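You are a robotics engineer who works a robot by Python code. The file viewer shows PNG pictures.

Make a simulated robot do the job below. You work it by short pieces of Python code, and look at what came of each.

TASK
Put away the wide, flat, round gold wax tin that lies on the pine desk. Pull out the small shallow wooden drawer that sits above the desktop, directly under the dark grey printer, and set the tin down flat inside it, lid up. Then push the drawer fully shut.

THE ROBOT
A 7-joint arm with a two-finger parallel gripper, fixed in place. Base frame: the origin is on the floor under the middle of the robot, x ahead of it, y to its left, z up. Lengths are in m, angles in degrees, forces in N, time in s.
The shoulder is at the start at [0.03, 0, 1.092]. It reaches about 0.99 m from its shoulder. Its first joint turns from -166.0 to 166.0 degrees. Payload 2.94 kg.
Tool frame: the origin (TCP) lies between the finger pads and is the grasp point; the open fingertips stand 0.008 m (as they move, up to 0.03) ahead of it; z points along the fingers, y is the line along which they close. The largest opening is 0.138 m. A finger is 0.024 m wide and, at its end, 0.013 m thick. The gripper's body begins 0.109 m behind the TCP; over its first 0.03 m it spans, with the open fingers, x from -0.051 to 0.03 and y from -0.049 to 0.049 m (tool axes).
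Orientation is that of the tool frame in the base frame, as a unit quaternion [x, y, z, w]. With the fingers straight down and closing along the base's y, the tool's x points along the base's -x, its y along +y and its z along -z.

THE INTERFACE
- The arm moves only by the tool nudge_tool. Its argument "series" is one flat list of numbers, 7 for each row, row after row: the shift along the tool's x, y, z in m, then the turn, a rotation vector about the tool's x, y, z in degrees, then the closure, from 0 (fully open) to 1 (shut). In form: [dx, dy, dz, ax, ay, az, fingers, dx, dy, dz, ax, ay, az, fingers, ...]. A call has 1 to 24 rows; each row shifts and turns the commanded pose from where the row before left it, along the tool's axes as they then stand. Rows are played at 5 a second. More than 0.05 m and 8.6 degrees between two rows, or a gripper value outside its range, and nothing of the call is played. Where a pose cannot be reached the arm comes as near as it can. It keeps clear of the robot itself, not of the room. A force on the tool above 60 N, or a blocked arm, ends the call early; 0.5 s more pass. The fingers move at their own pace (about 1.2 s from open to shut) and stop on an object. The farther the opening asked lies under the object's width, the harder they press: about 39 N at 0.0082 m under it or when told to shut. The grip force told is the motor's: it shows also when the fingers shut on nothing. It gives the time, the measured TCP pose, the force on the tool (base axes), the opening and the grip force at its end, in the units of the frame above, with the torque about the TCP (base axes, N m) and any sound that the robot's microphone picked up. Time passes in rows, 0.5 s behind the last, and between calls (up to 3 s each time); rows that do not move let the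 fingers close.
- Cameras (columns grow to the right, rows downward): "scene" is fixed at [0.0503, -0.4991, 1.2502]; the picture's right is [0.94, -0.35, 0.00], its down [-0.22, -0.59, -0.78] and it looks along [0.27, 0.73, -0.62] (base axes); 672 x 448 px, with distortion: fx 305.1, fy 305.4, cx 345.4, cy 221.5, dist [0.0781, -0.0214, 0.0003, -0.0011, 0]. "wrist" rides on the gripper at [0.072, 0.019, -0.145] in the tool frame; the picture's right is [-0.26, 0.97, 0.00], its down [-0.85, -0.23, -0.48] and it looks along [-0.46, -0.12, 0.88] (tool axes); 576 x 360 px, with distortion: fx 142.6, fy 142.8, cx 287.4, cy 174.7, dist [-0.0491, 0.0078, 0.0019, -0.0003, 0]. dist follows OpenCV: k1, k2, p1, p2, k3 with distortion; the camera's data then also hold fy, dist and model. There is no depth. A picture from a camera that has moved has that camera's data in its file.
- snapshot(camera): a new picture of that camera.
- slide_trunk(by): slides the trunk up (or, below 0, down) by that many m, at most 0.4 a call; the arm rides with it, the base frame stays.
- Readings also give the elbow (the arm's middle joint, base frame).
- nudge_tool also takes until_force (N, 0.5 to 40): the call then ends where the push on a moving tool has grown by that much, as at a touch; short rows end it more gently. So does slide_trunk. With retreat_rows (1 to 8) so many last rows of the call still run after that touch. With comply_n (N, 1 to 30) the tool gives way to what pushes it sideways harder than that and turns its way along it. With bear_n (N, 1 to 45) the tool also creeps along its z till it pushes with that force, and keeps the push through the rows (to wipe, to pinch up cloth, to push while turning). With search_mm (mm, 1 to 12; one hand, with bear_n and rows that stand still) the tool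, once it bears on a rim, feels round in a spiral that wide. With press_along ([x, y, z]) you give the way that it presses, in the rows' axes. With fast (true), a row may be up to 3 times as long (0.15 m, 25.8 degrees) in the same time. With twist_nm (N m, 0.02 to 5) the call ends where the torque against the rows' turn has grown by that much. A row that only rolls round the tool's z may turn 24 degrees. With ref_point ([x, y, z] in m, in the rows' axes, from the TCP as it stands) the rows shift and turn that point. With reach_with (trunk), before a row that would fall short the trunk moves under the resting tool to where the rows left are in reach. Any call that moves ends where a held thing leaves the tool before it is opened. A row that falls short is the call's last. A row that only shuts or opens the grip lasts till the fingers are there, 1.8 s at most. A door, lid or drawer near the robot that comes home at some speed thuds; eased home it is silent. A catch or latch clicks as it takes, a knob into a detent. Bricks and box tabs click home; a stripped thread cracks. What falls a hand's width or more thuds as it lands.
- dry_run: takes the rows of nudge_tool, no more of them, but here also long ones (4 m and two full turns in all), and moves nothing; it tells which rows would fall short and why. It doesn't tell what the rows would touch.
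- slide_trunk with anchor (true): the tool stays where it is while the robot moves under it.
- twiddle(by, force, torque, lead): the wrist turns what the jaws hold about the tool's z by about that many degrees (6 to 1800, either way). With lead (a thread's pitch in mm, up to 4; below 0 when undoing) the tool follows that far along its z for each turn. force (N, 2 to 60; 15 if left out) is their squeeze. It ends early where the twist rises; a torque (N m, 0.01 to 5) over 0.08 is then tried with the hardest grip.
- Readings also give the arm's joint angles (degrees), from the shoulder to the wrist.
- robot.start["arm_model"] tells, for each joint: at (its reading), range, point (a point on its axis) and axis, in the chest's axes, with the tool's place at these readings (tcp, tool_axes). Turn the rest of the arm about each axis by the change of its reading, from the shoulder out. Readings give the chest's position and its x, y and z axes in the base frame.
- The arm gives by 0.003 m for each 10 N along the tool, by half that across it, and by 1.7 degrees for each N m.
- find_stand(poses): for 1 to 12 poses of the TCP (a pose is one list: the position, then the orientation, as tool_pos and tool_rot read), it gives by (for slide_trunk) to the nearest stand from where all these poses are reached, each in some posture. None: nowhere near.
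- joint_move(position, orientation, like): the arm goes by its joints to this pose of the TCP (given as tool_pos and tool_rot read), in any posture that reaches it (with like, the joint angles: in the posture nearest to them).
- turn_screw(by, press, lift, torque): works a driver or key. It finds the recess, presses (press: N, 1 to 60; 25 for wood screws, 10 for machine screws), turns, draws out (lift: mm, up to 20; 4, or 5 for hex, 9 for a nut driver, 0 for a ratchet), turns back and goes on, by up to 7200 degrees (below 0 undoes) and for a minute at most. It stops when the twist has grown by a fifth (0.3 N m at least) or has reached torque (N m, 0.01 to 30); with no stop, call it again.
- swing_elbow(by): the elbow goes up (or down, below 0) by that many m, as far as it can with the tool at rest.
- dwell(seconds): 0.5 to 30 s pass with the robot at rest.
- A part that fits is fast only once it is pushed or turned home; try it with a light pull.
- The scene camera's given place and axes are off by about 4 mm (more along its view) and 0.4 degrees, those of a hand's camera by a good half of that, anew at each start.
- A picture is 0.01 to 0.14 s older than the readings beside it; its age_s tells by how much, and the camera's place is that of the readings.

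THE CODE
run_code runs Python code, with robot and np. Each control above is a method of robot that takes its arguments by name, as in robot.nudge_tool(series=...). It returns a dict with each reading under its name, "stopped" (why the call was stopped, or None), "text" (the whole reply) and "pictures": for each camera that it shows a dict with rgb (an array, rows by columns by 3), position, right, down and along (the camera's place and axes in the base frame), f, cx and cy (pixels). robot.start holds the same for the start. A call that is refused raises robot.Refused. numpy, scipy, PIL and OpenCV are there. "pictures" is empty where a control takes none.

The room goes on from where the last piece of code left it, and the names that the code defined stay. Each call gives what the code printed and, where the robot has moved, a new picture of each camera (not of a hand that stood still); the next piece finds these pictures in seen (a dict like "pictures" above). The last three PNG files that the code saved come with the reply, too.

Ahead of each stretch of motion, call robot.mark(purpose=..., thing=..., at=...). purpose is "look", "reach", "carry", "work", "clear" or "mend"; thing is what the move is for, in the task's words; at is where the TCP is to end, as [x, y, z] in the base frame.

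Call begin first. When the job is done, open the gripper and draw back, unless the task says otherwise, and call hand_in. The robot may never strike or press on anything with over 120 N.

Request:
begin()

```text
The code runs in /workdir/runs/start0.
time_s: 0.0
tool_pos: [0.3103, 0.3983, 0.9551]
tool_rot: [0.0, 1.0, 0.0, 0.0]
ft_force: [0.2, -0.4, 0.7]
torque: [-0.02, 0.02, -0.02]
finger_gap: 0.1381
grasp_force: 0.0
joint angles: [-53.0, 25.1, 2.4, 100.5, -1.2, 54.4, 55.8]
elbow: [0.1412, 0.1491, 1.4011]
trunk travel left (down, up): [-0.312, 0.142]
chest position: [0.0001, 0.0005, 1.0923]
chest axes: [[1.0, 0.0002, 0.0], [-0.0002, 1.0, 0.0], [0.0, 0.0, 1.0]]
at 0 s; pictures: scene, wrist
```

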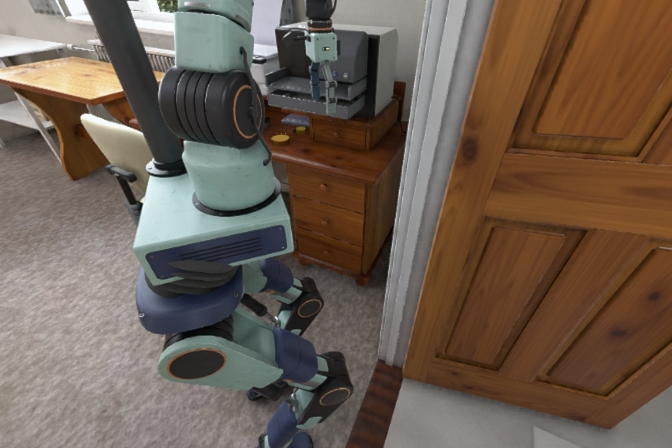

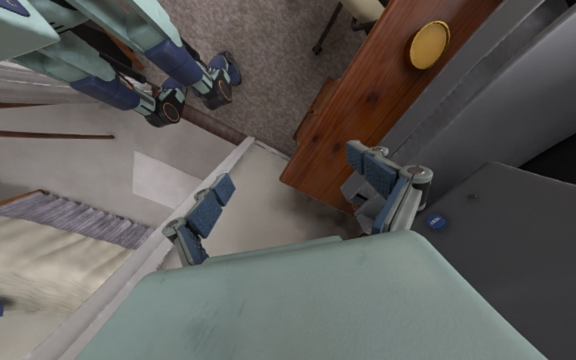

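```python
from PIL import Image
import cv2
s=robot.start
print({k:v for k,v in s.items() if k not in('pictures',)})
for k,p in s['pictures'].items():
    print(k,{a:b for a,b in p.items() if a!='rgb'})
def crop(p,box,sc,name):
    im=Image.fromarray(p['rgb']).crop(box); im=im.resize((im.width*sc,im.height*sc),Image.BICUBIC); im.save(name)
P0=s['pictures']
crop(P0['scene'],(240,0,440,200),6,'a.png')
crop(P0['wrist'],(270,0,576,260),4,'b.png')
```

```text
{'stopped': None, 'text': 'time_s: 0.0\ntool_pos: [0.3103, 0.3983, 0.9551]\ntool_rot: [0.0, 1.0, 0.0, 0.0]\nft_force: [0.2, -0.4, 0.7]\ntorque: [-0.02, 0.02, -0.02]\nfinger_gap: 0.1381\ngrasp_force: 0.0\njoint angles: [-53.0, 25.1, 2.4, 100.5, -1.2, 54.4, 55.8]\nelbow: [0.1412, 0.1491, 1.4011]\ntrunk travel left (down, up): [-0.312, 0.142]\nchest position: [0.0001, 0.0005, 1.0923]\nchest axes: [[1.0, 0.0002, 0.0], [-0.0002, 1.0, 0.0], [0.0, 0.0, 1.0]]', 'time_s': 0.0, 'tool_pos': [0.3103, 0.3983, 0.9551], 'tool_rot': [0.0, 1.0, 0.0, 0.0], 'ft_force': [0.2, -0.4, 0.7], 'torque': [-0.02, 0.02, -0.02], 'finger_gap': 0.1381, 'grasp_force': 0.0, 'joint angles': [-53.0, 25.1, 2.4, 100.5, -1.2, 54.4, 55.8], 'elbow': [0.1412, 0.1491, 1.4011], 'trunk travel left (down, up)': [-0.312, 0.142], 'chest position': [0.0001, 0.0005, 1.0923], 'chest axes': [[1.0, 0.0002, 0.0], [-0.0002, 1.0, 0.0], [0.0, 0.0, 1.0]], 'arm_model': {'at': [-52.96, 25.12, 2.35, 100.53, -1.23, 54.39, 55.8], 'range': [[-164.0, 164.0], [-84.0, 118.0], [-147.0, 147.0], [2.0, 147.0], [-164.0, 164.0], [-115.0, 115.0], [-172.0, 172.0]], 'point': [[0.03, 0.0, -0.14], [0.03, 0.0, 0.0], [0.0576, 0.0366, 0.0978], [0.1396, 0.1475, 0.3115], [0.2025, 0.2389, 0.274], [0.3113, 0.3989, 0.1354], [0.3112, 0.3989, 0.0654]], 'axis': [[0.0, 0.0, -1.0], [-0.7983, 0.6023, 0.0], [0.2557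, 0.3388, 0.9054], [-0.8199, 0.5722, 0.0174], [0.4568, 0.6724, -0.5824], [-0.8271, 0.562, 0.0], [-0.0001, -0.0001, -1.0]], 'slides': [False, False, False, False, False, False, False], 'tcp': [0.3112, 0.3989, -0.1366], 'tool_axes': [[-1.0, -0.0002, 0.0001], [-0.0002, 1.0, -0.0001], [-0.0001, -0.0001, -1.0]]}}
scene {'position': array([ 0.0503, -0.4991,  1.2502]), 'right': array([ 0.9369, -0.3495,  0.    ]), 'down': array([-0.2182, -0.5851, -0.781 ]), 'along': array([ 0.273 ,  0.7318, -0.6245]), 'f': 305.1, 'cx': 345.4, 'cy': 221.5, 'fy': 305.4, 'dist': array([ 0.0781, -0.0214,  0.0003, -0.0011,  0.    ]), 'model': 'radial', 'age_s': 0.038}
wrist {'position': array([0.2392, 0.4192, 1.1015]), 'right': array([ 2.604e-01,  9.655e-01, -6.000e-04]), 'down': array([ 0.8487, -0.2286,  0.477 ]), 'along': array([ 0.4603, -0.1247, -0.8789]), 'f': 142.6, 'cx': 287.4, 'cy': 174.7, 'fy': 142.8, 'dist': array([-0.0491,  0.0078,  0.0019, -0.0003,  0.    ]), 'model': 'radial', 'age_s': 0.034}
at 0 s; pictures: a.png, b.png
```

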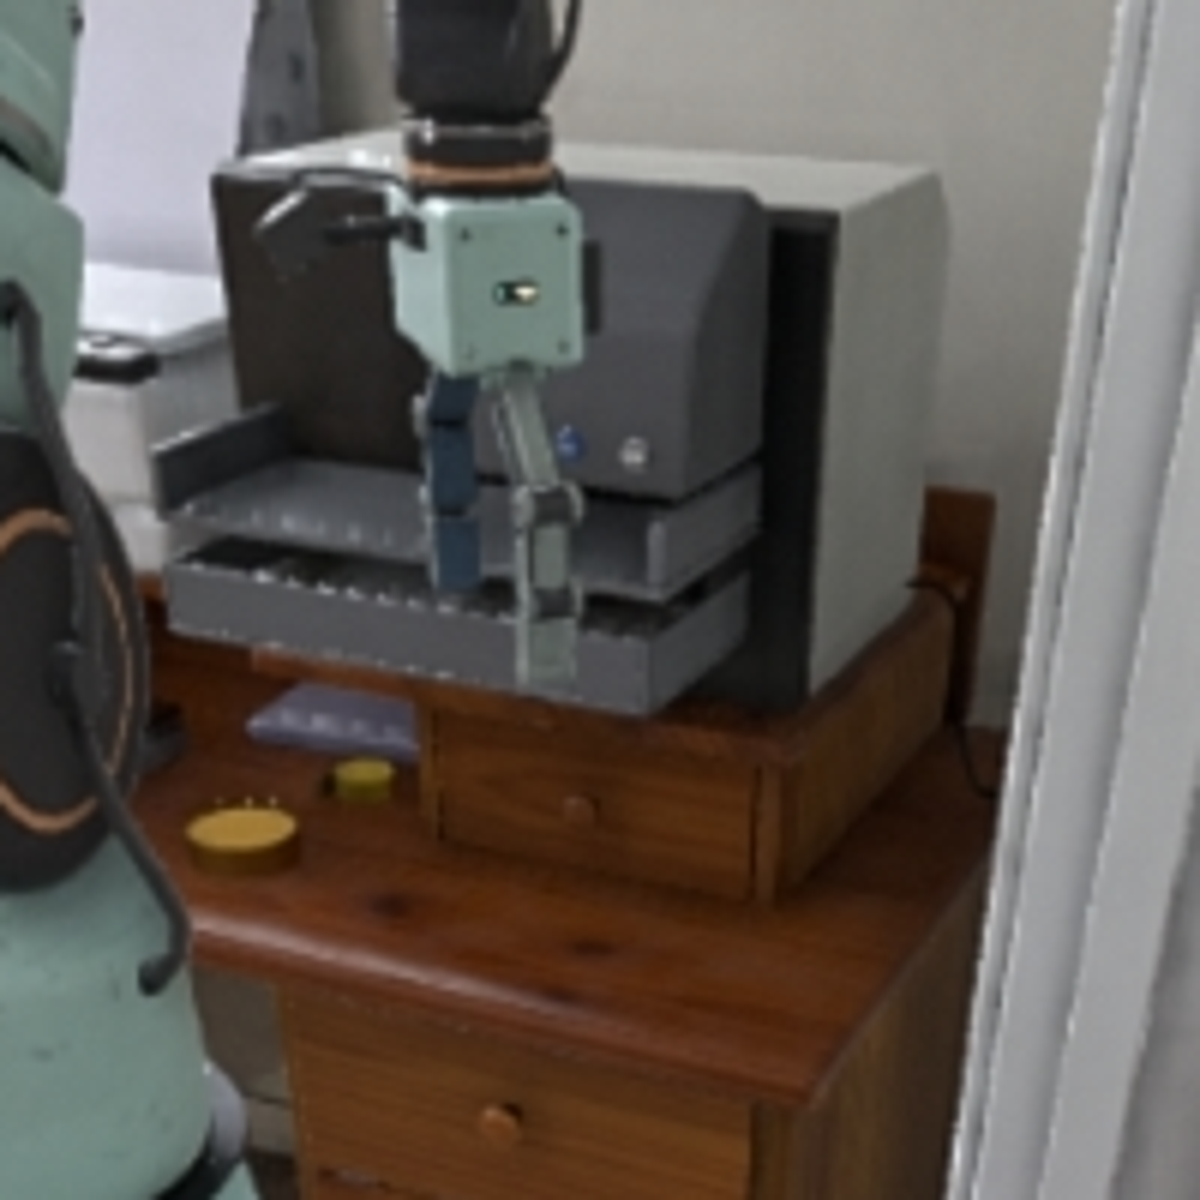

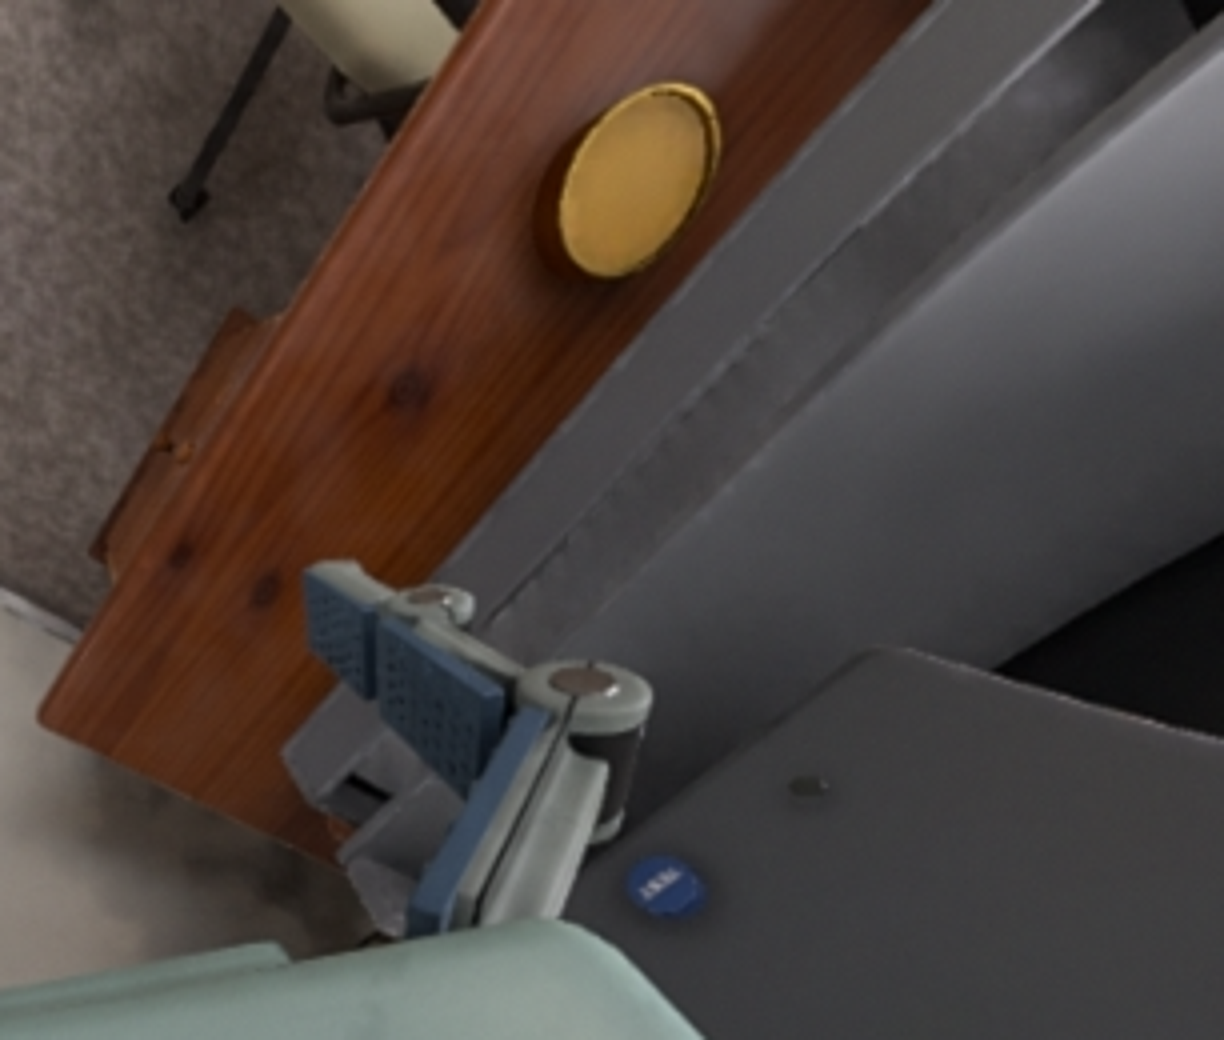

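```python
from scipy.spatial.transform import Rotation as R
def K(p): return np.array([[p['f'],0,p['cx']],[0,p['fy'],p['cy']],[0,0,1.]])
def RC(p): return np.array([p['right'],p['down'],p['along']]).T
def ray(p,u,v):
    x=cv2.undistortPointsIter(np.array([[[u,v]]],float),K(p),np.array(p['dist'],float),None,None,(3,200,1e-10))[0,0]
    d=RC(p)@np.array([x[0],x[1],1]); return np.array(p['position']),d/np.linalg.norm(d)
def proj(p,X):
    X=np.atleast_2d(np.array(X,float)); c=(X-p['position'])@RC(p)
    return cv2.projectPoints(c,np.zeros(3),np.zeros(3),K(p),np.array(p['dist'],float))[0][:,0]
def tri(*rs):
    A=np.zeros((3,3));b=np.zeros(3)
    for o,d in rs:
        M=np.eye(3)-np.outer(d,d);A+=M;b+=M@o
    X=np.linalg.solve(A,b)
    return X,[round(float(np.linalg.norm(np.cross(X-o,d))),4) for o,d in rs]
def onz(p,u,v,z):
    o,d=ray(p,u,v); return o+d*(z-o[2])/d[2]
def cs(x,y): return (240+(x+.5)/6-.5,(y+.5)/6-.5)
def cw(x,y): return (270+(x+.5)/4-.5,(y+.5)/4-.5)
S0,W0=P0['scene'],P0['wrist']
np.set_printoptions(precision=4,suppress=True)
for n,a,b in [('tin top',(243,828),(638,180)),('knot1',(390,905),(408,388)),('knot2',(592,946),(265,590)),('knot3',(560,995),(180,553)),('corner',(808,1095),(42,718)),('blue btn',(570,441),(666,886)),('tray lower corner',(650,712),(285,752)),('tray top corner',(652,640),(315,805))]:
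    print(n,*tri(ray(S0,*cs(*a)),ray(W0,*cw(*b))))
imgs=[robot.snapshot(camera='scene')['pictures']['scene'] for i in range(6)]
av=np.mean([i['rgb'].astype(float) for i in imgs],0)
S0a=dict(S0);S0a['rgb']=np.clip(255*(av/255)**0.7,0,255).astype(np.uint8)
crop(S0a,(260,90,410,190),9,'a.png')
```

```text
tin top [0.2165 0.7328 0.7264] [0.0048, 0.0048]
knot1 [0.2907 0.6233 0.7055] [0.0039, 0.0039]
knot2 [0.399  0.5215 0.7044] [0.0027, 0.0027]
knot3 [0.3576 0.4662 0.7049] [0.0036, 0.0036]
corner [0.4675 0.3322 0.6872] [0.0012, 0.0012]
blue btn [0.4043 0.5552 0.9897] [0.0022, 0.0022]
tray lower corner [0.4232 0.4817 0.8642] [0.0028, 0.0028]
tray top corner [0.4248 0.4821 0.9039] [0.0025, 0.0025]
at 0 s; pictures: a.png
```

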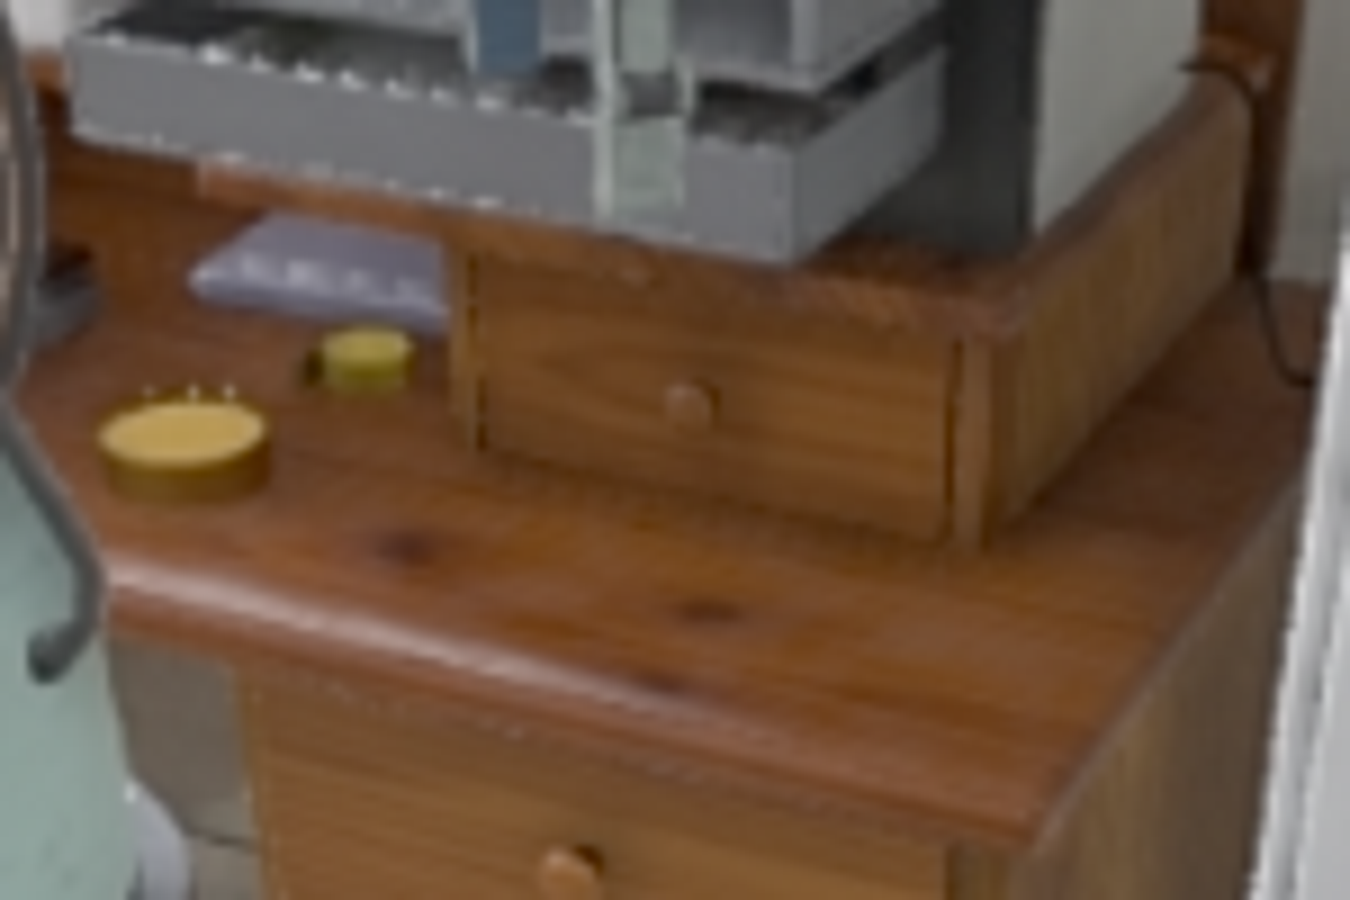

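```python
def c9(x,y): return (260+(x+.5)/9-.5,90+(y+.5)/9-.5)
zd=0.703
e=[onz(W0,*cw(*q),zd-0.01) for q in [(42,712),(120,580),(285,315),(390,150),(478,5)]]
print(np.array(e))
d=e[-1]-e[0];print(np.degrees(np.arctan2(d[1],d[0])))
e2=[onz(S0,*c9(*q),zd) for q in [(120,575),(650,690),(1040,800),(1300,470),(480,455),(945,545),(985,552),(1245,275)]]
print(np.array(e2))
print('side',[onz(W0,*cw(*q),zd-0.01) for q in [(42,722),(330,862)]])
t=[onz(W0,*cw(*q),0.864) for q in [(285,752),(440,565),(700,265),(930,5)]]
print(np.array(t)); d=t[-1]-t[0];print(np.degrees(np.arctan2(d[1],d[0])))
print('tray left',onz(S0,*cs(168,630),0.864),onz(S0,*cs(650,712),0.864))
# tin ellipse
for q in [(668,83),(720,135),(690,220),(610,278),(558,210),(590,125)]:
    print(onz(W0,*cw(*q),0.728))
```

```text
[[0.4575 0.3352 0.693 ]
 [0.3656 0.422  0.693 ]
 [0.2288 0.5569 0.693 ]
 [0.163  0.6231 0.693 ]
 [0.1142 0.6694 0.693 ]]
135.76804907045872
[[0.172  0.6434 0.703 ]
 [0.3567 0.4662 0.703 ]
 [0.4701 0.3305 0.703 ]
 [0.7093 0.5598 0.703 ]
 [0.3538 0.7112 0.703 ]
 [0.523  0.5468 0.703 ]
 [0.537  0.5341 0.703 ]
 [0.8011 0.7876 0.703 ]]
side [array([0.4666, 0.3325, 0.693 ]), array([0.6919, 0.5589, 0.693 ])]
[[0.4199 0.4815 0.864 ]
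 [0.3409 0.5554 0.864 ]
 [0.2521 0.6453 0.864 ]
 [0.2019 0.6936 0.864 ]]
135.78210000969716
tray left [0.1909 0.7181 0.864 ] [0.4273 0.4862 0.864 ]
[0.1756 0.7415 0.728 ]
[0.2029 0.7719 0.728 ]
[0.2366 0.7648 0.728 ]
[0.2542 0.7254 0.728 ]
[0.2155 0.6932 0.728 ]
[0.183  0.7058 0.728 ]
at 0 s; pictures: none, as the robot has not moved
```

```python
ang=np.radians(45.6)
U=np.array([np.cos(ang),np.sin(ang),0]);V=np.array([-np.sin(ang),np.cos(ang),0]);Z=np.array([0,0,1.])
D=np.array([U,V,Z]).T
def toD(X): return np.array(X)@D
def toB(X): return np.array(X)@D.T
def onu(p,a,b,u):
    o,d=ray(p,a,b); return toD(o+d*(u-o@U)/(d@U))
def onv(p,a,b,v):
    o,d=ray(p,a,b); return toD(o+d*(v-o@V)/(d@V))
for n,q in [('TL',(473,255)),('TR',(958,338)),('BL',(481,452)),('BR',(945,542)),('knobbase',(697,400)),('top of unit',(1010,290)),('shelf left',(200,170))]:
    print(n,onu(S0,*c9(*q),0.756))
for u in (0.73,0.74): print('knob',onu(S0,*c9(688,405),u),onu(S0,*c9(665,405),u),onu(S0,*c9(712,405),u))
for n,q in [('tray BL',(168,630)),('tray TL',(165,565)),('upper tray L',(155,450)),('upper tray L2',(160,515)),('tray BR',(650,712)),('up R',(655,520))]:
    print(n,onu(S0,*cs(*q),0.640))
print('tin',toD([0.2155,0.7328,0.727]), toD(onz(S0,*cs(243,828),0.728)))
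print('door frame floor',onz(S0,380,360,0),onz(S0,403,368,0),toD(onz(S0,380,360,0)))
print('frame from wrist',onz(W0,248,137,0),onz(W0,255,143,0))
print('small tin',toD(onz(S0,*cs(363,770),0.725)))
def ori(zd_,xd_):
    z=toB(zd_);z=z/np.linalg.norm(z);x=toB(xd_);x=x-z*(x@z);x/=np.linalg.norm(x)
    return R.from_matrix(np.array([x,np.cross(z,x),z]).T)
def pose(pd,r): return list(toB(pd))+list(r.as_quat())
c,s_=np.cos(np.radians(10)),np.sin(np.radians(10))
Rk=ori([c,0,-s_],[0,1,0])
Rt=ori([0,-np.cos(np.radians(62)),-np.sin(np.radians(62))],[0,1,0])
for ps in [[pose([0.735,0.127,0.77],Rk)],[pose([0.55,0.127,0.77],Rk)],[pose([0.48,0.127,0.77],Rk)],[pose([0.43,0.127,0.77],Rk)],[pose([0.674,0.36,0.73],Rt)],[pose([0.58,0.09,0.74],Rt)]]:
    print(robot.find_stand(poses=ps)['text'])
```

```text
TL [0.756  0.2409 0.7977]
TR [0.756  0.0069 0.7977]
BL [0.756  0.2443 0.7044]
BR [0.756  0.0087 0.7047]
knobbase [0.756  0.1304 0.7496]
top of unit [ 0.756  -0.0152  0.8215]
shelf left [0.756  0.3822 0.8147]
knob [0.73   0.1224 0.7586] [0.73   0.1337 0.7567] [0.73   0.1107 0.7606]
knob [0.74   0.1273 0.7539] [0.74   0.1387 0.752 ] [0.74   0.1154 0.756 ]
tray BL [0.64   0.3609 0.8667]
tray TL [0.64   0.3551 0.9056]
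upper tray L [0.64   0.3488 0.9696]
upper tray L2 [0.64   0.3528 0.9341]
tray BR [0.64   0.0321 0.8665]
up R [0.64   0.0298 0.9687]
tin [0.6743 0.3587 0.727 ] [0.6717 0.3499 0.728 ]
door frame floor [ 0.4105  0.0552 -0.    ] [ 0.4839 -0.006   0.    ] [ 0.3266 -0.2547 -0.    ]
frame from wrist [0.4163 0.0549 0.    ] [0.4753 0.0903 0.    ]
small tin [0.801  0.3316 0.725 ]
by: 0.0
by: 0.0
by: 0.0
by: 0.0
by: None
by: -0.1
at 0 s; pictures: scene, wrist
```

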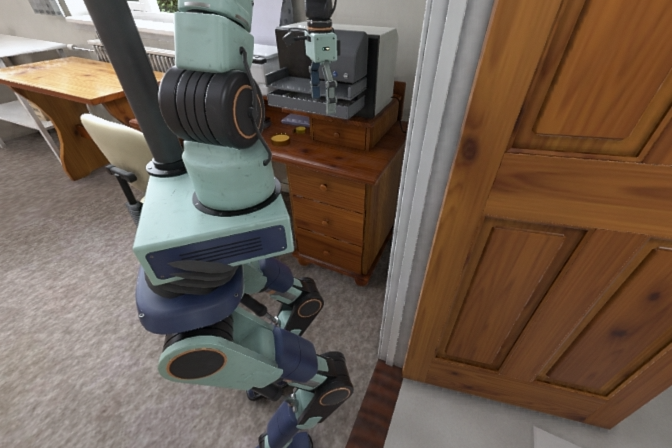

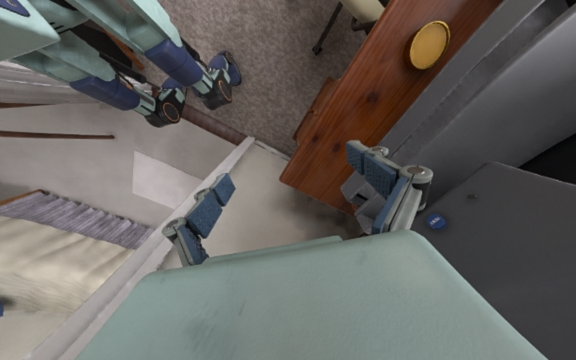

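```python
from scipy.spatial.transform import Slerp
from scipy.interpolate import PchipInterpolator
last=robot.start
def cur():
    return toD(last['tool_pos']),R.from_quat(last['tool_rot'])
def pitchR(th,yaw=0):
    t=np.radians(th);y=np.radians(yaw)
    f=np.array([np.cos(y),np.sin(y),0])
    return ori(f*np.cos(t)-Z*np.sin(t),-f*np.sin(t)-Z*np.cos(t))
def rows_from(ps,rs,gs):
    out=[]
    for i in range(1,len(ps)):
        d=rs[i-1].inv().apply(toB(ps[i])-toB(ps[i-1])); a=(rs[i-1].inv()*rs[i]).as_rotvec(degrees=True)
        out.append(list(d)+list(a)+[float(np.clip(gs[i],0,1))])
    return np.array(out)
def path(wps,g0,n,start=None,ease=0.6):
    p0,r0=start or cur()
    P=[np.array(p0)]+[np.array(w[0],float) for w in wps];Rs=[r0]+[w[1] for w in wps];G=[g0]+[w[2] for w in wps]
    L=[0]
    for i in range(1,len(P)):
        L.append(L[-1]+max(np.linalg.norm(P[i]-P[i-1])/0.05,np.degrees((Rs[i-1].inv()*Rs[i]).magnitude())/8.6,1e-3))
    L=np.array(L)/L[-1]
    t=np.linspace(0,1,n+1); t=np.clip(t-ease*np.sin(2*np.pi*t)/(2*np.pi),0,1)
    ps=PchipInterpolator(L,np.array(P))(t); rs=Slerp(L,R.concatenate(Rs))(t); gs=np.interp(t,L,G)
    rw=rows_from(ps,rs,gs)
    return rw,ps,rs
def flat(rw): return [float(x) for x in np.array(rw).ravel()]
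def mx(rw): return np.linalg.norm(rw[:,:3],axis=1).max(),np.linalg.norm(rw[:,3:6],axis=1).max()
def go(rw,**k):
    global last
    last=robot.nudge_tool(series=flat(rw),**k)
    print(last['text']); p,r=cur(); zz=toD(r.apply([0,0,1]))
    print('D pos',p,'pitch',np.degrees(np.arcsin(-zz[2])),'yaw',np.degrees(np.arctan2(zz[1],zz[0])),'F',toD(last['ft_force']))
    return last
print(cur()[0])
ps=[cur()[0],[0.56,0.127,0.80],[0.66,0.127,0.76],[0.726,0.127,0.757],[0.6,0.127,0.757],[0.52,0.127,0.757],[0.48,0.127,0.757],[0.44,0.127,0.757],[0.40,0.127,0.77],[0.45,0.36,0.80],[0.62,0.36,0.8],[0.67,0.36,0.73]]
rs=[cur()[1],pitchR(30)]+[pitchR(21)]*7+[pitchR(45),pitchR(55),pitchR(55)]
print(robot.dry_run(series=flat(rows_from(ps,rs,[0.5]*len(ps))))['text'])
# overlay of hand geometry
def overlay(p,pts,box,sc,name,gam=1):
    a=np.clip(255*(p['rgb']/255.)**gam,0,255).astype(np.uint8)
    im=Image.fromarray(a).crop(box); im=np.array(im.resize((im.width*sc,im.height*sc),Image.BICUBIC))
    if len(pts):
      for q in proj(p,pts):
        if np.all(np.abs(q)<5000): cv2.circle(im,(int(round((q[0]-box[0]+.5)*sc-.5)),int(round((q[1]-box[1]+.5)*sc-.5))),2,(0,255,0),-1)
    Image.fromarray(im).save(name)
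r0=cur()[1];t0=np.array(last['tool_pos'])
pts=[[0,0,0],[0.072,0.019,-0.145],[0.097,0.019,-0.165]]+[[x,y,z] for x in(-0.051,0.03) for y in(-.049,.049) for z in (-0.109,-0.139,-0.18)]
overlay(S0a,t0+r0.apply(pts),(270,0,370,125),9,'a.png')
```

```text
[0.5017 0.057  0.9551]
would fall short: row 8 (row 8: the arm would meet the robot's body; short by 0.014 m and 0.0 degrees; another posture of the arm reaches the last pose; with reach_with the robot looks for a place from which the rows are in reach)
at 0 s; pictures: scene, wrist, a.png
```

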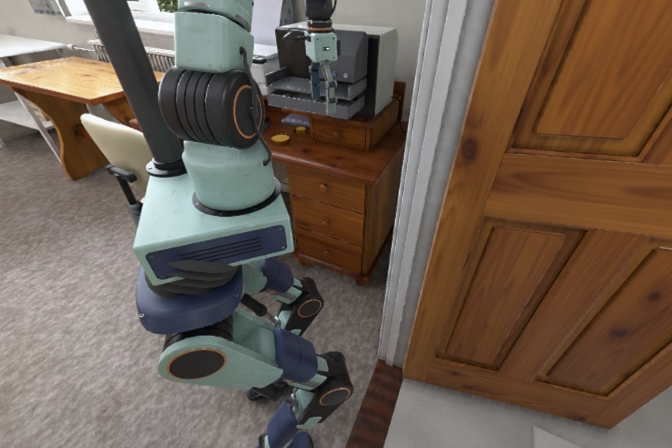

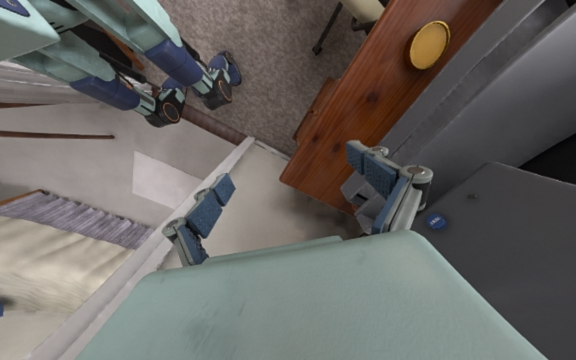

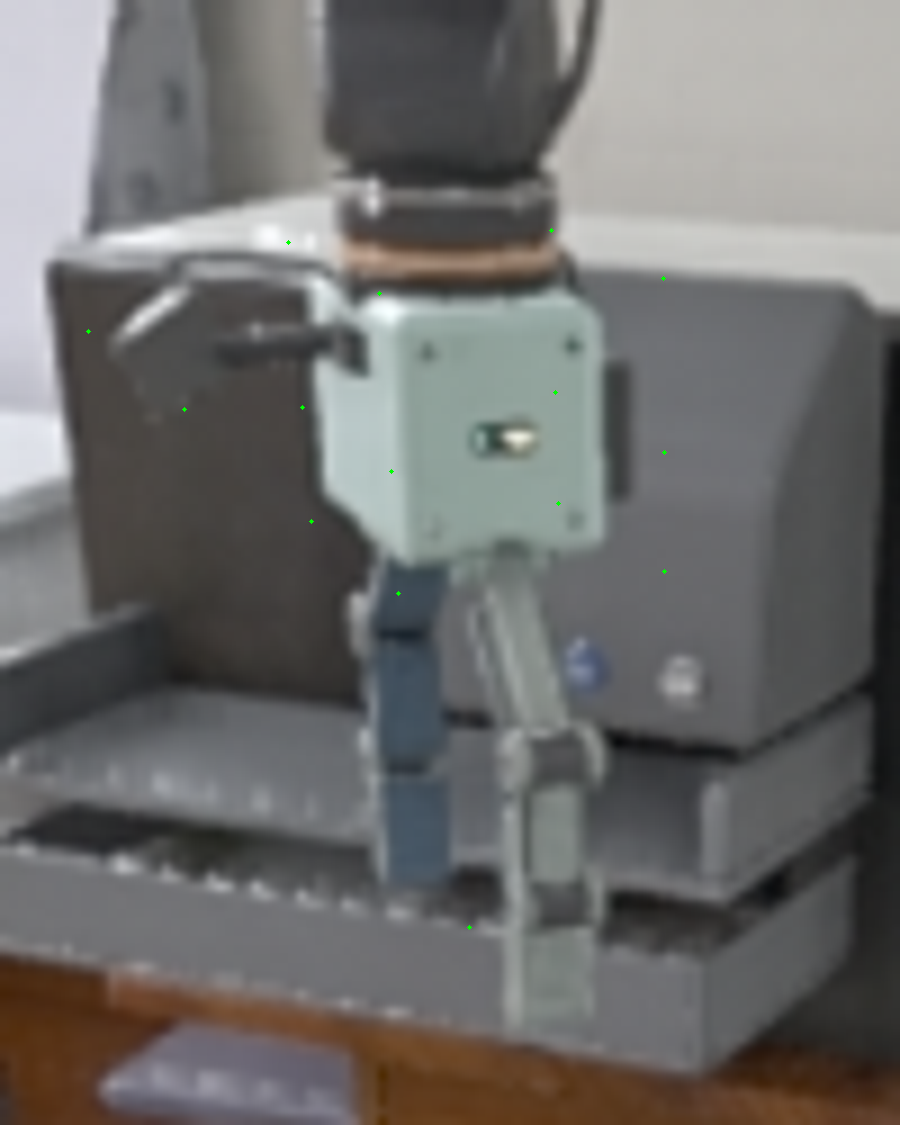

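```python
tgt=[0.575,0.127,0.79]
rw,ps,rs=path([([0.525,0.105,0.845],Slerp([0,1],R.concatenate([cur()[1],pitchR(23)]))(0.62),0.4),(tgt,pitchR(23),0.6)],0,17)
print(mx(rw),robot.dry_run(series=flat(rw))['text'])
robot.mark(purpose='reach',thing='knob of the small drawer under the printer',at=list(toB(tgt)))
go(rw)
```

```text
(np.float64(0.017670502767300967), np.float64(7.468314983598297)) every row is in reach
time_s: 5.4
tool_pos: [0.3126, 0.4993, 0.7891]
tool_rot: [-0.326, 0.768, 0.213, 0.509]
ft_force: [-0.3, -0.6, 0.1]
torque: [0.02, 0.03, 0.02]
finger_gap: 0.0567
grasp_force: 0.0
joint angles: [-105.4, 68.7, -33.6, 124.5, 26.4, -55.6, 34.4]
elbow: [-0.0436, 0.3381, 1.1957]
joints allow a turn about the tool's z of: [260.0, 0.0]
trunk travel left (down, up): [-0.312, 0.142]
chest position: [0.0003, 0.0001, 1.0926]
chest axes: [[1.0, 0.0, 0.0], [0.0, 1.0, 0.0001], [0.0, -0.0001, 1.0]]
D pos [0.5755 0.126  0.7891] pitch 23.04380079979814 yaw 0.1079407978702511 F [-0.6386 -0.2055  0.1   ]
at 5 s; pictures: scene, wrist
```

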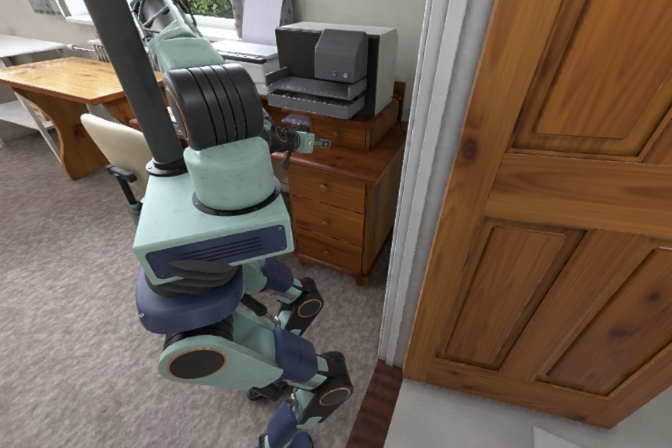

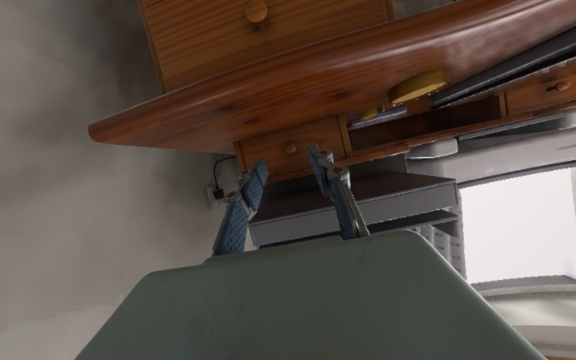

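```python
def snap(cam,n=5):
    im=[robot.snapshot(camera=cam)['pictures'][cam] for i in range(n)]
    p=dict(im[-1]);p['rgb']=np.mean([i['rgb'].astype(float) for i in im],0);return p
W1=snap('wrist');S1=snap('scene');L1=last
print(toD(W1['position']))
overlay(W1,[],(220,100,380,255),8,'a.png',0.6)
overlay(W1,[],(340,50,490,240),7,'b.png',0.6)
overlay(S1,[],(255,60,405,190),8,'c.png',0.7)
```

```text
[0.4143 0.1452 0.7813]
at 5 s; pictures: a.png, b.png, c.png
```

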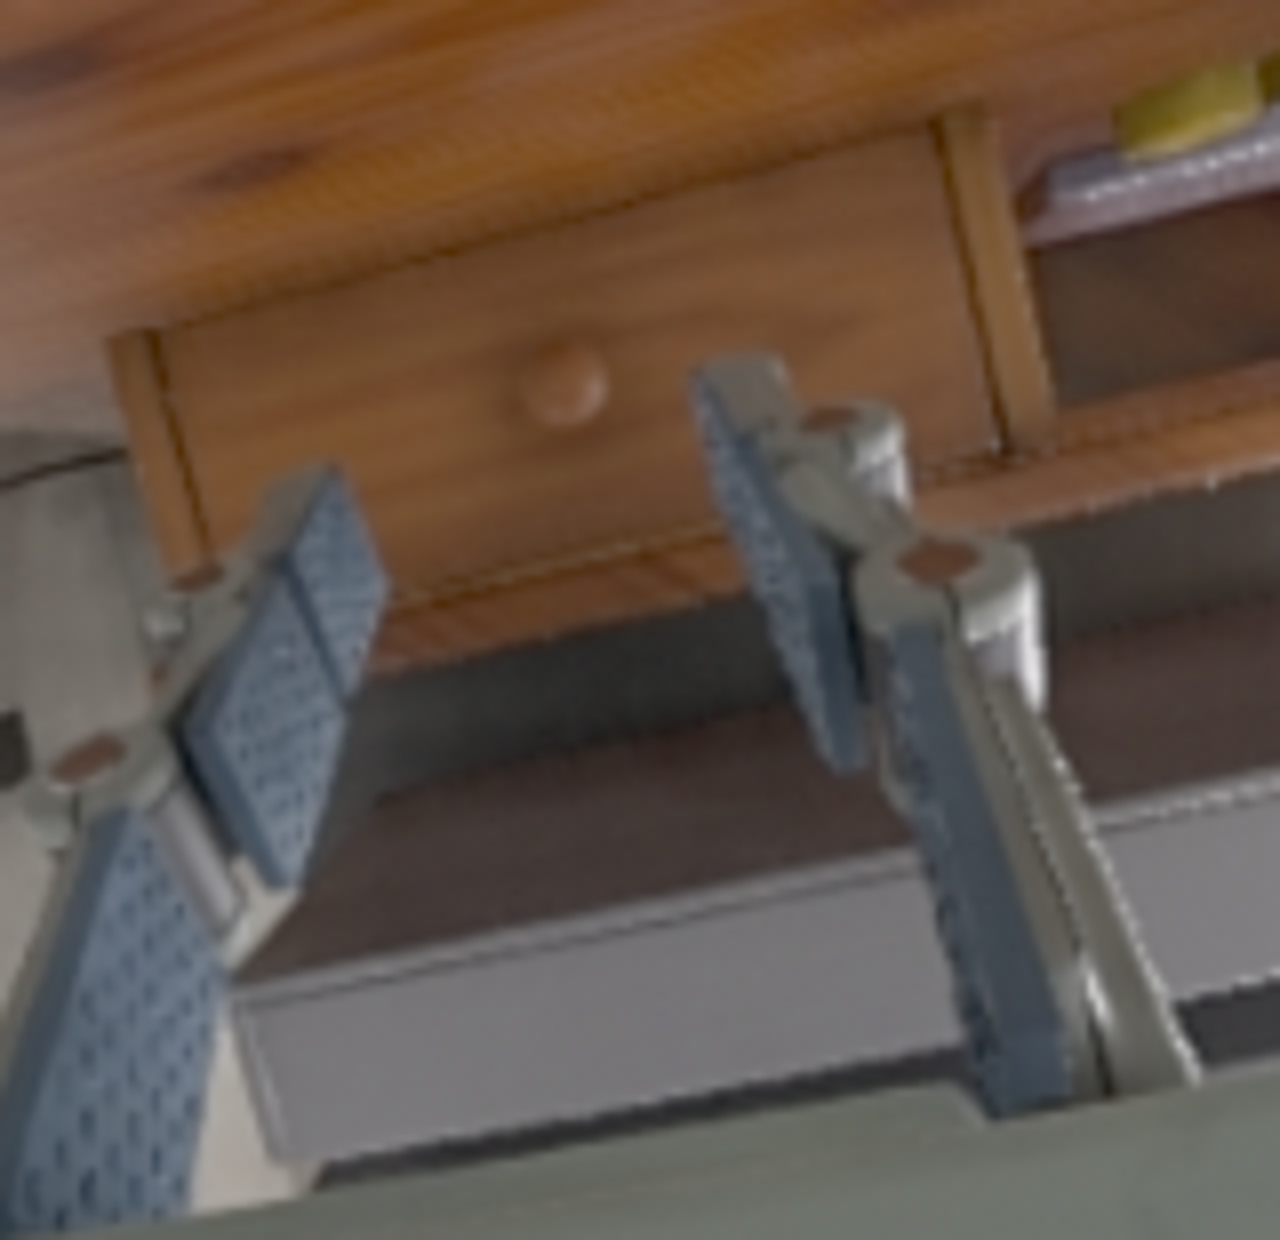

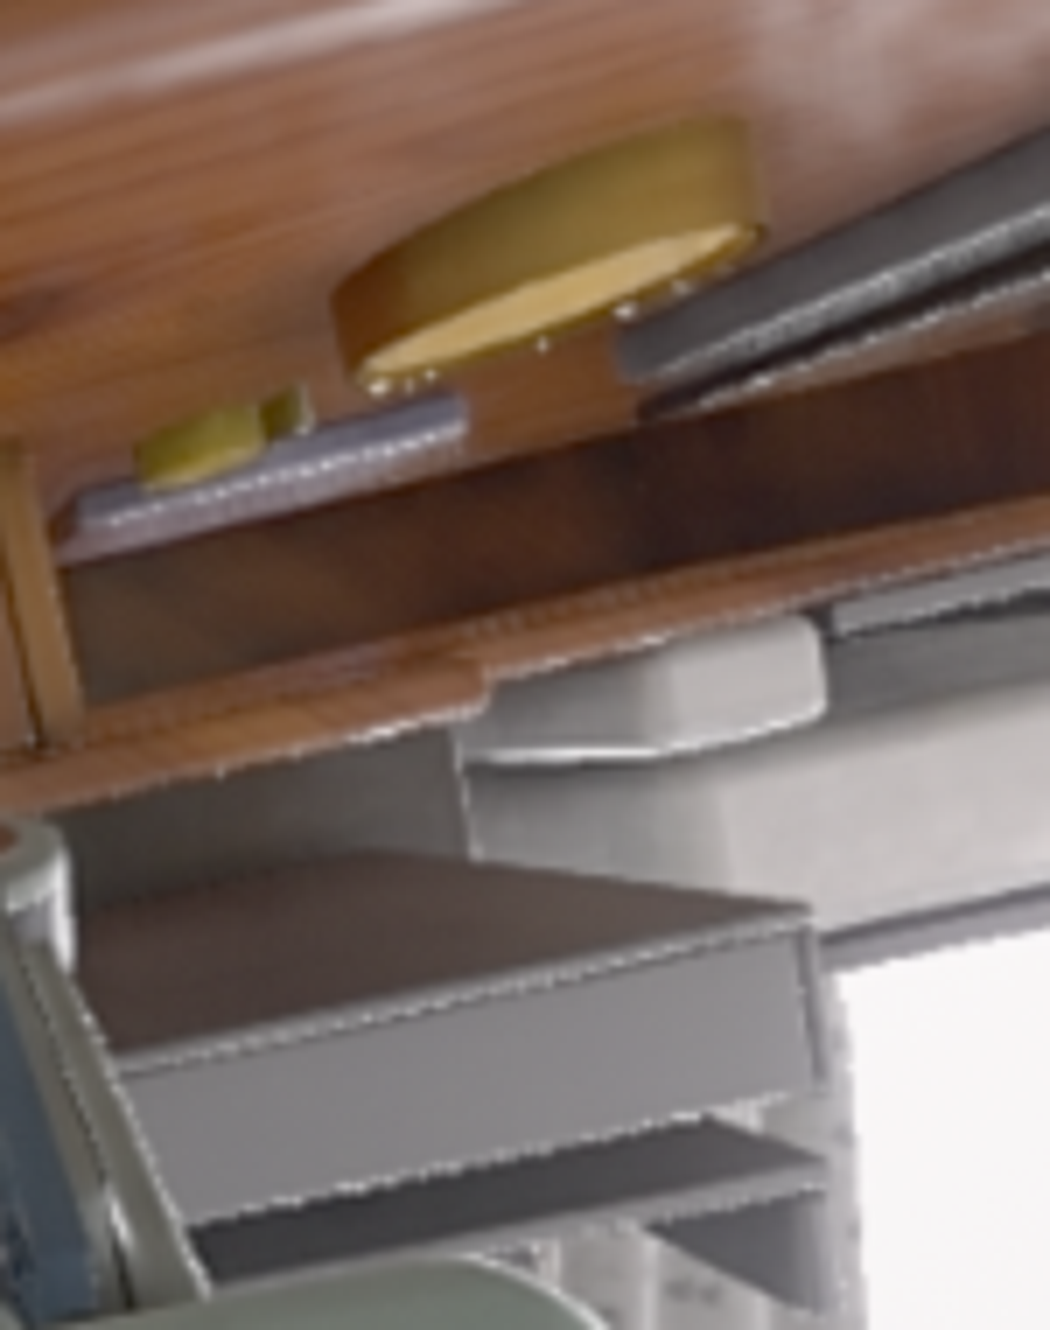

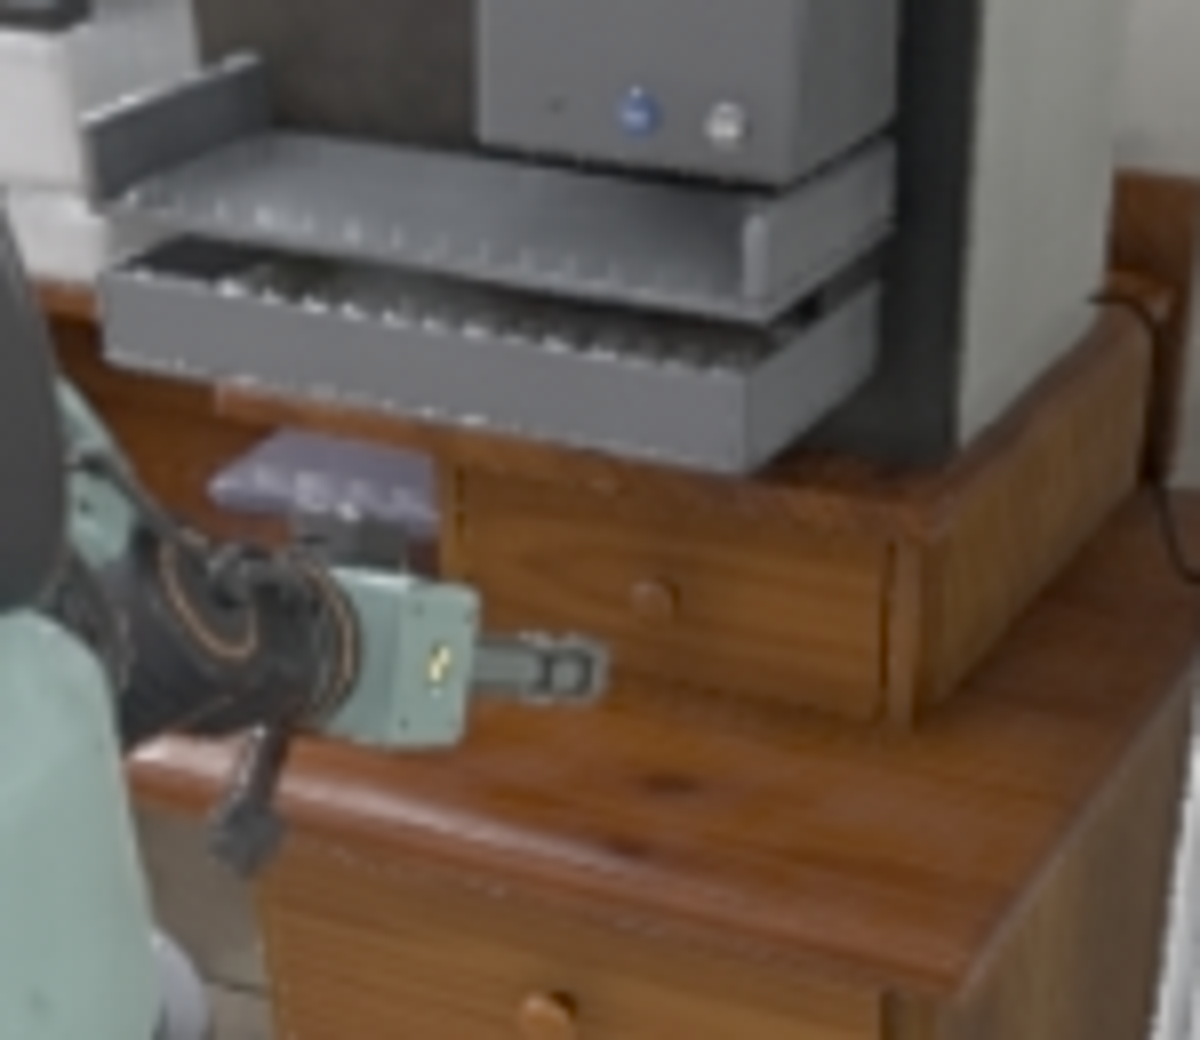

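```python
from scipy.optimize import least_squares
def cc(x0,y0,sc): return lambda x,y:(x0+(x+.5)/sc-.5,y0+(y+.5)/sc-.5)
a1=cc(220,100,8);b1=cc(340,50,7);s1=cc(255,60,8)
cams={'S':S0,'W0':W0,'W1':W1}
obs={
'k1':[('S',c9(403,547)),('W0',cw(408,388))],
'k2':[('S',c9(706,610)),('W0',cw(265,590)),('W1',a1(250,170))],
'k3':[('S',c9(660,683)),('W0',cw(180,553)),('W1',a1(35,68))],
'blue':[('S',s1(638,110)),('W0',cw(666,886))],
'led':[('S',s1(556,103)),('W0',cw(808,786))],
'trayBR':[('S',s1(747,474)),('W0',cw(283,752)),('W1',a1(228,982))],
'trayTR':[('S',s1(748,372)),('W0',cw(315,805)),('W1',a1(280,1168))],
'trayBL':[('S',s1(104,360)),('W1',b1(806,906))],
'trayTL':[('S',s1(100,272)),('W1',b1(828,1085))],
'dBR':[('S',s1(882,724)),('W1',a1(153,332))],
'dBL':[('S',c9(482,453)),('W1',a1(936,118))],
'dTL':[('S',s1(461,465)),('W1',a1(1006,455))],
'postR':[('S',s1(912,732)),('W1',a1(106,338))],
'knob':[('S',s1(651,600)),('W1',a1(564,385))],
'shelfL':[('S',s1(218,388)),('W1',b1(488,708))],
'tin':[('S',c9(185,434)),('W0',tuple(proj(W0,[0.2152,0.7330,0.728])[0])),('W1',b1(552,305))],
}
def corr(p,e):
    q=dict(p);M=RC(p);q['position']=np.array(p['position'])+M@e[:3]
    M=M@R.from_rotvec(e[3:]).as_matrix();q['right'],q['down'],q['along']=M.T;return q
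def BA():
    global eS,eW,PT
    names=list(obs)
    X0=[tri(*[ray(cams[c],*q) for c,q in obs[n]])[0] for n in names]
    def f(x):
        cs_={k:corr(p,x[:6] if k[0]=='S' else x[6:12]) for k,p in cams.items()}
        r=list(x[:6]/np.array([.003,.003,.005,.005,.005,.005]))+list(x[6:12]/np.array([.0017,.0017,.003,.003,.003,.003]))
        X=dict(zip(names,x[12:].reshape(-1,3)))
        for n in names:
            for c,q in obs[n]: r+=list((proj(cs_[c],X[n])[0]-q)/(0.35 if c=='S' else 0.6))
        zs=np.array([X[n][2] for n in('k1','k2','k3','postR')]);r+=list((zs-zs.mean())/0.0005)
        return np.array(r)
    o=least_squares(f,np.r_[np.zeros(12),np.ravel(X0)],loss='soft_l1',x_scale=0.003)
    eS,eW=o.x[:6],o.x[6:12];PT={n:toD(X) for n,X in zip(names,o.x[12:].reshape(-1,3))}
    print(eS,eW,np.sqrt(np.mean(o.fun**2)),np.abs(o.fun).max())
    for n in names: print(n,PT[n])
BA()
# fingertip corners in tool axes
def in_tool(p,L,q,y):
    o,d=ray(corr(p,eW),*q);r=R.from_quat(L['tool_rot']).inv();o=r.apply(o-L['tool_pos']);d=r.apply(d);return o+d*(y-o[1])/d[1]
for q in [(335,465),(388,585),(285,560),(345,705),(215,735),(290,885)]: print(in_tool(W1,L1,a1(*q),-0.0567/2))
```

```text
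[-0.0014  0.0005  0.002  -0.0018 -0.0012 -0.0008] [-0.0001  0.0008  0.0043 -0.001   0.     -0.0002] 0.48048244551514574 2.8051944812623986
k1 [0.6486 0.2288 0.702 ]
k2 [0.6498 0.0793 0.702 ]
k3 [0.5824 0.0701 0.702 ]
blue [0.6714 0.0988 0.9893]
led [0.6767 0.1394 0.9869]
trayBR [0.6372 0.0343 0.8624]
trayTR [0.6372 0.0344 0.9045]
trayBL [0.6412 0.3611 0.8632]
trayTL [0.6392 0.3585 0.9024]
dBR [0.75   0.0088 0.7034]
dBL [0.7445 0.2406 0.7053]
dTL [0.7469 0.2397 0.7984]
postR [ 0.751  -0.0067  0.7018]
knob [0.7318 0.1264 0.7526]
shelfL [0.7421 0.3743 0.8179]
tin [0.6779 0.3594 0.7197]
[ 0.0135 -0.0284  0.0203]
[-0.01   -0.0284  0.0243]
[ 0.0151 -0.0284 -0.0151]
[-0.007  -0.0284 -0.0154]
[ 0.0141 -0.0284 -0.0512]
[-0.0058 -0.0284 -0.0511]
at 5 s; pictures: none, as the robot has not moved
```

```python
tgt=[0.680,0.126,0.763]
rw,ps,rs=path([(tgt,pitchR(22),0.63)],0.6,7)
robot.mark(purpose='reach',thing='knob of the small drawer under the printer',at=list(toB(tgt)))
go(rw)
W2=snap('wrist');S2=snap('scene');L2=last
overlay(W2,[],(190,90,380,260),7,'a.png',0.6)
overlay(W2,[],(380,40,560,290),5,'b.png',0.6)
overlay(S2,[],(255,60,405,190),8,'c.png',0.7)
```

```text
time_s: 7.4
tool_pos: [0.3846, 0.575, 0.7645]
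tool_rot: [-0.321, 0.765, 0.218, 0.515]
ft_force: [0.7, 0.2, 0.0]
torque: [-0.03, -0.03, 0.0]
finger_gap: 0.0502
grasp_force: 0.0
joint angles: [-96.1, 75.8, -35.3, 104.4, 23.4, -46.9, 32.6]
elbow: [0.0127, 0.3566, 1.1535]
joints allow a turn about the tool's z of: [260.0, -30.0]
trunk travel left (down, up): [-0.312, 0.142]
chest position: [0.0003, 0.0002, 1.0924]
chest axes: [[1.0, 0.0, 0.0], [0.0, 1.0, 0.0], [0.0, 0.0, 1.0]]
D pos [0.6799 0.1275 0.7645] pitch 22.03273334642619 yaw 0.10629096924194457 F [ 0.6327 -0.3602  0.    ]
at 7 s; pictures: scene, wrist, a.png, b.png, c.png
```

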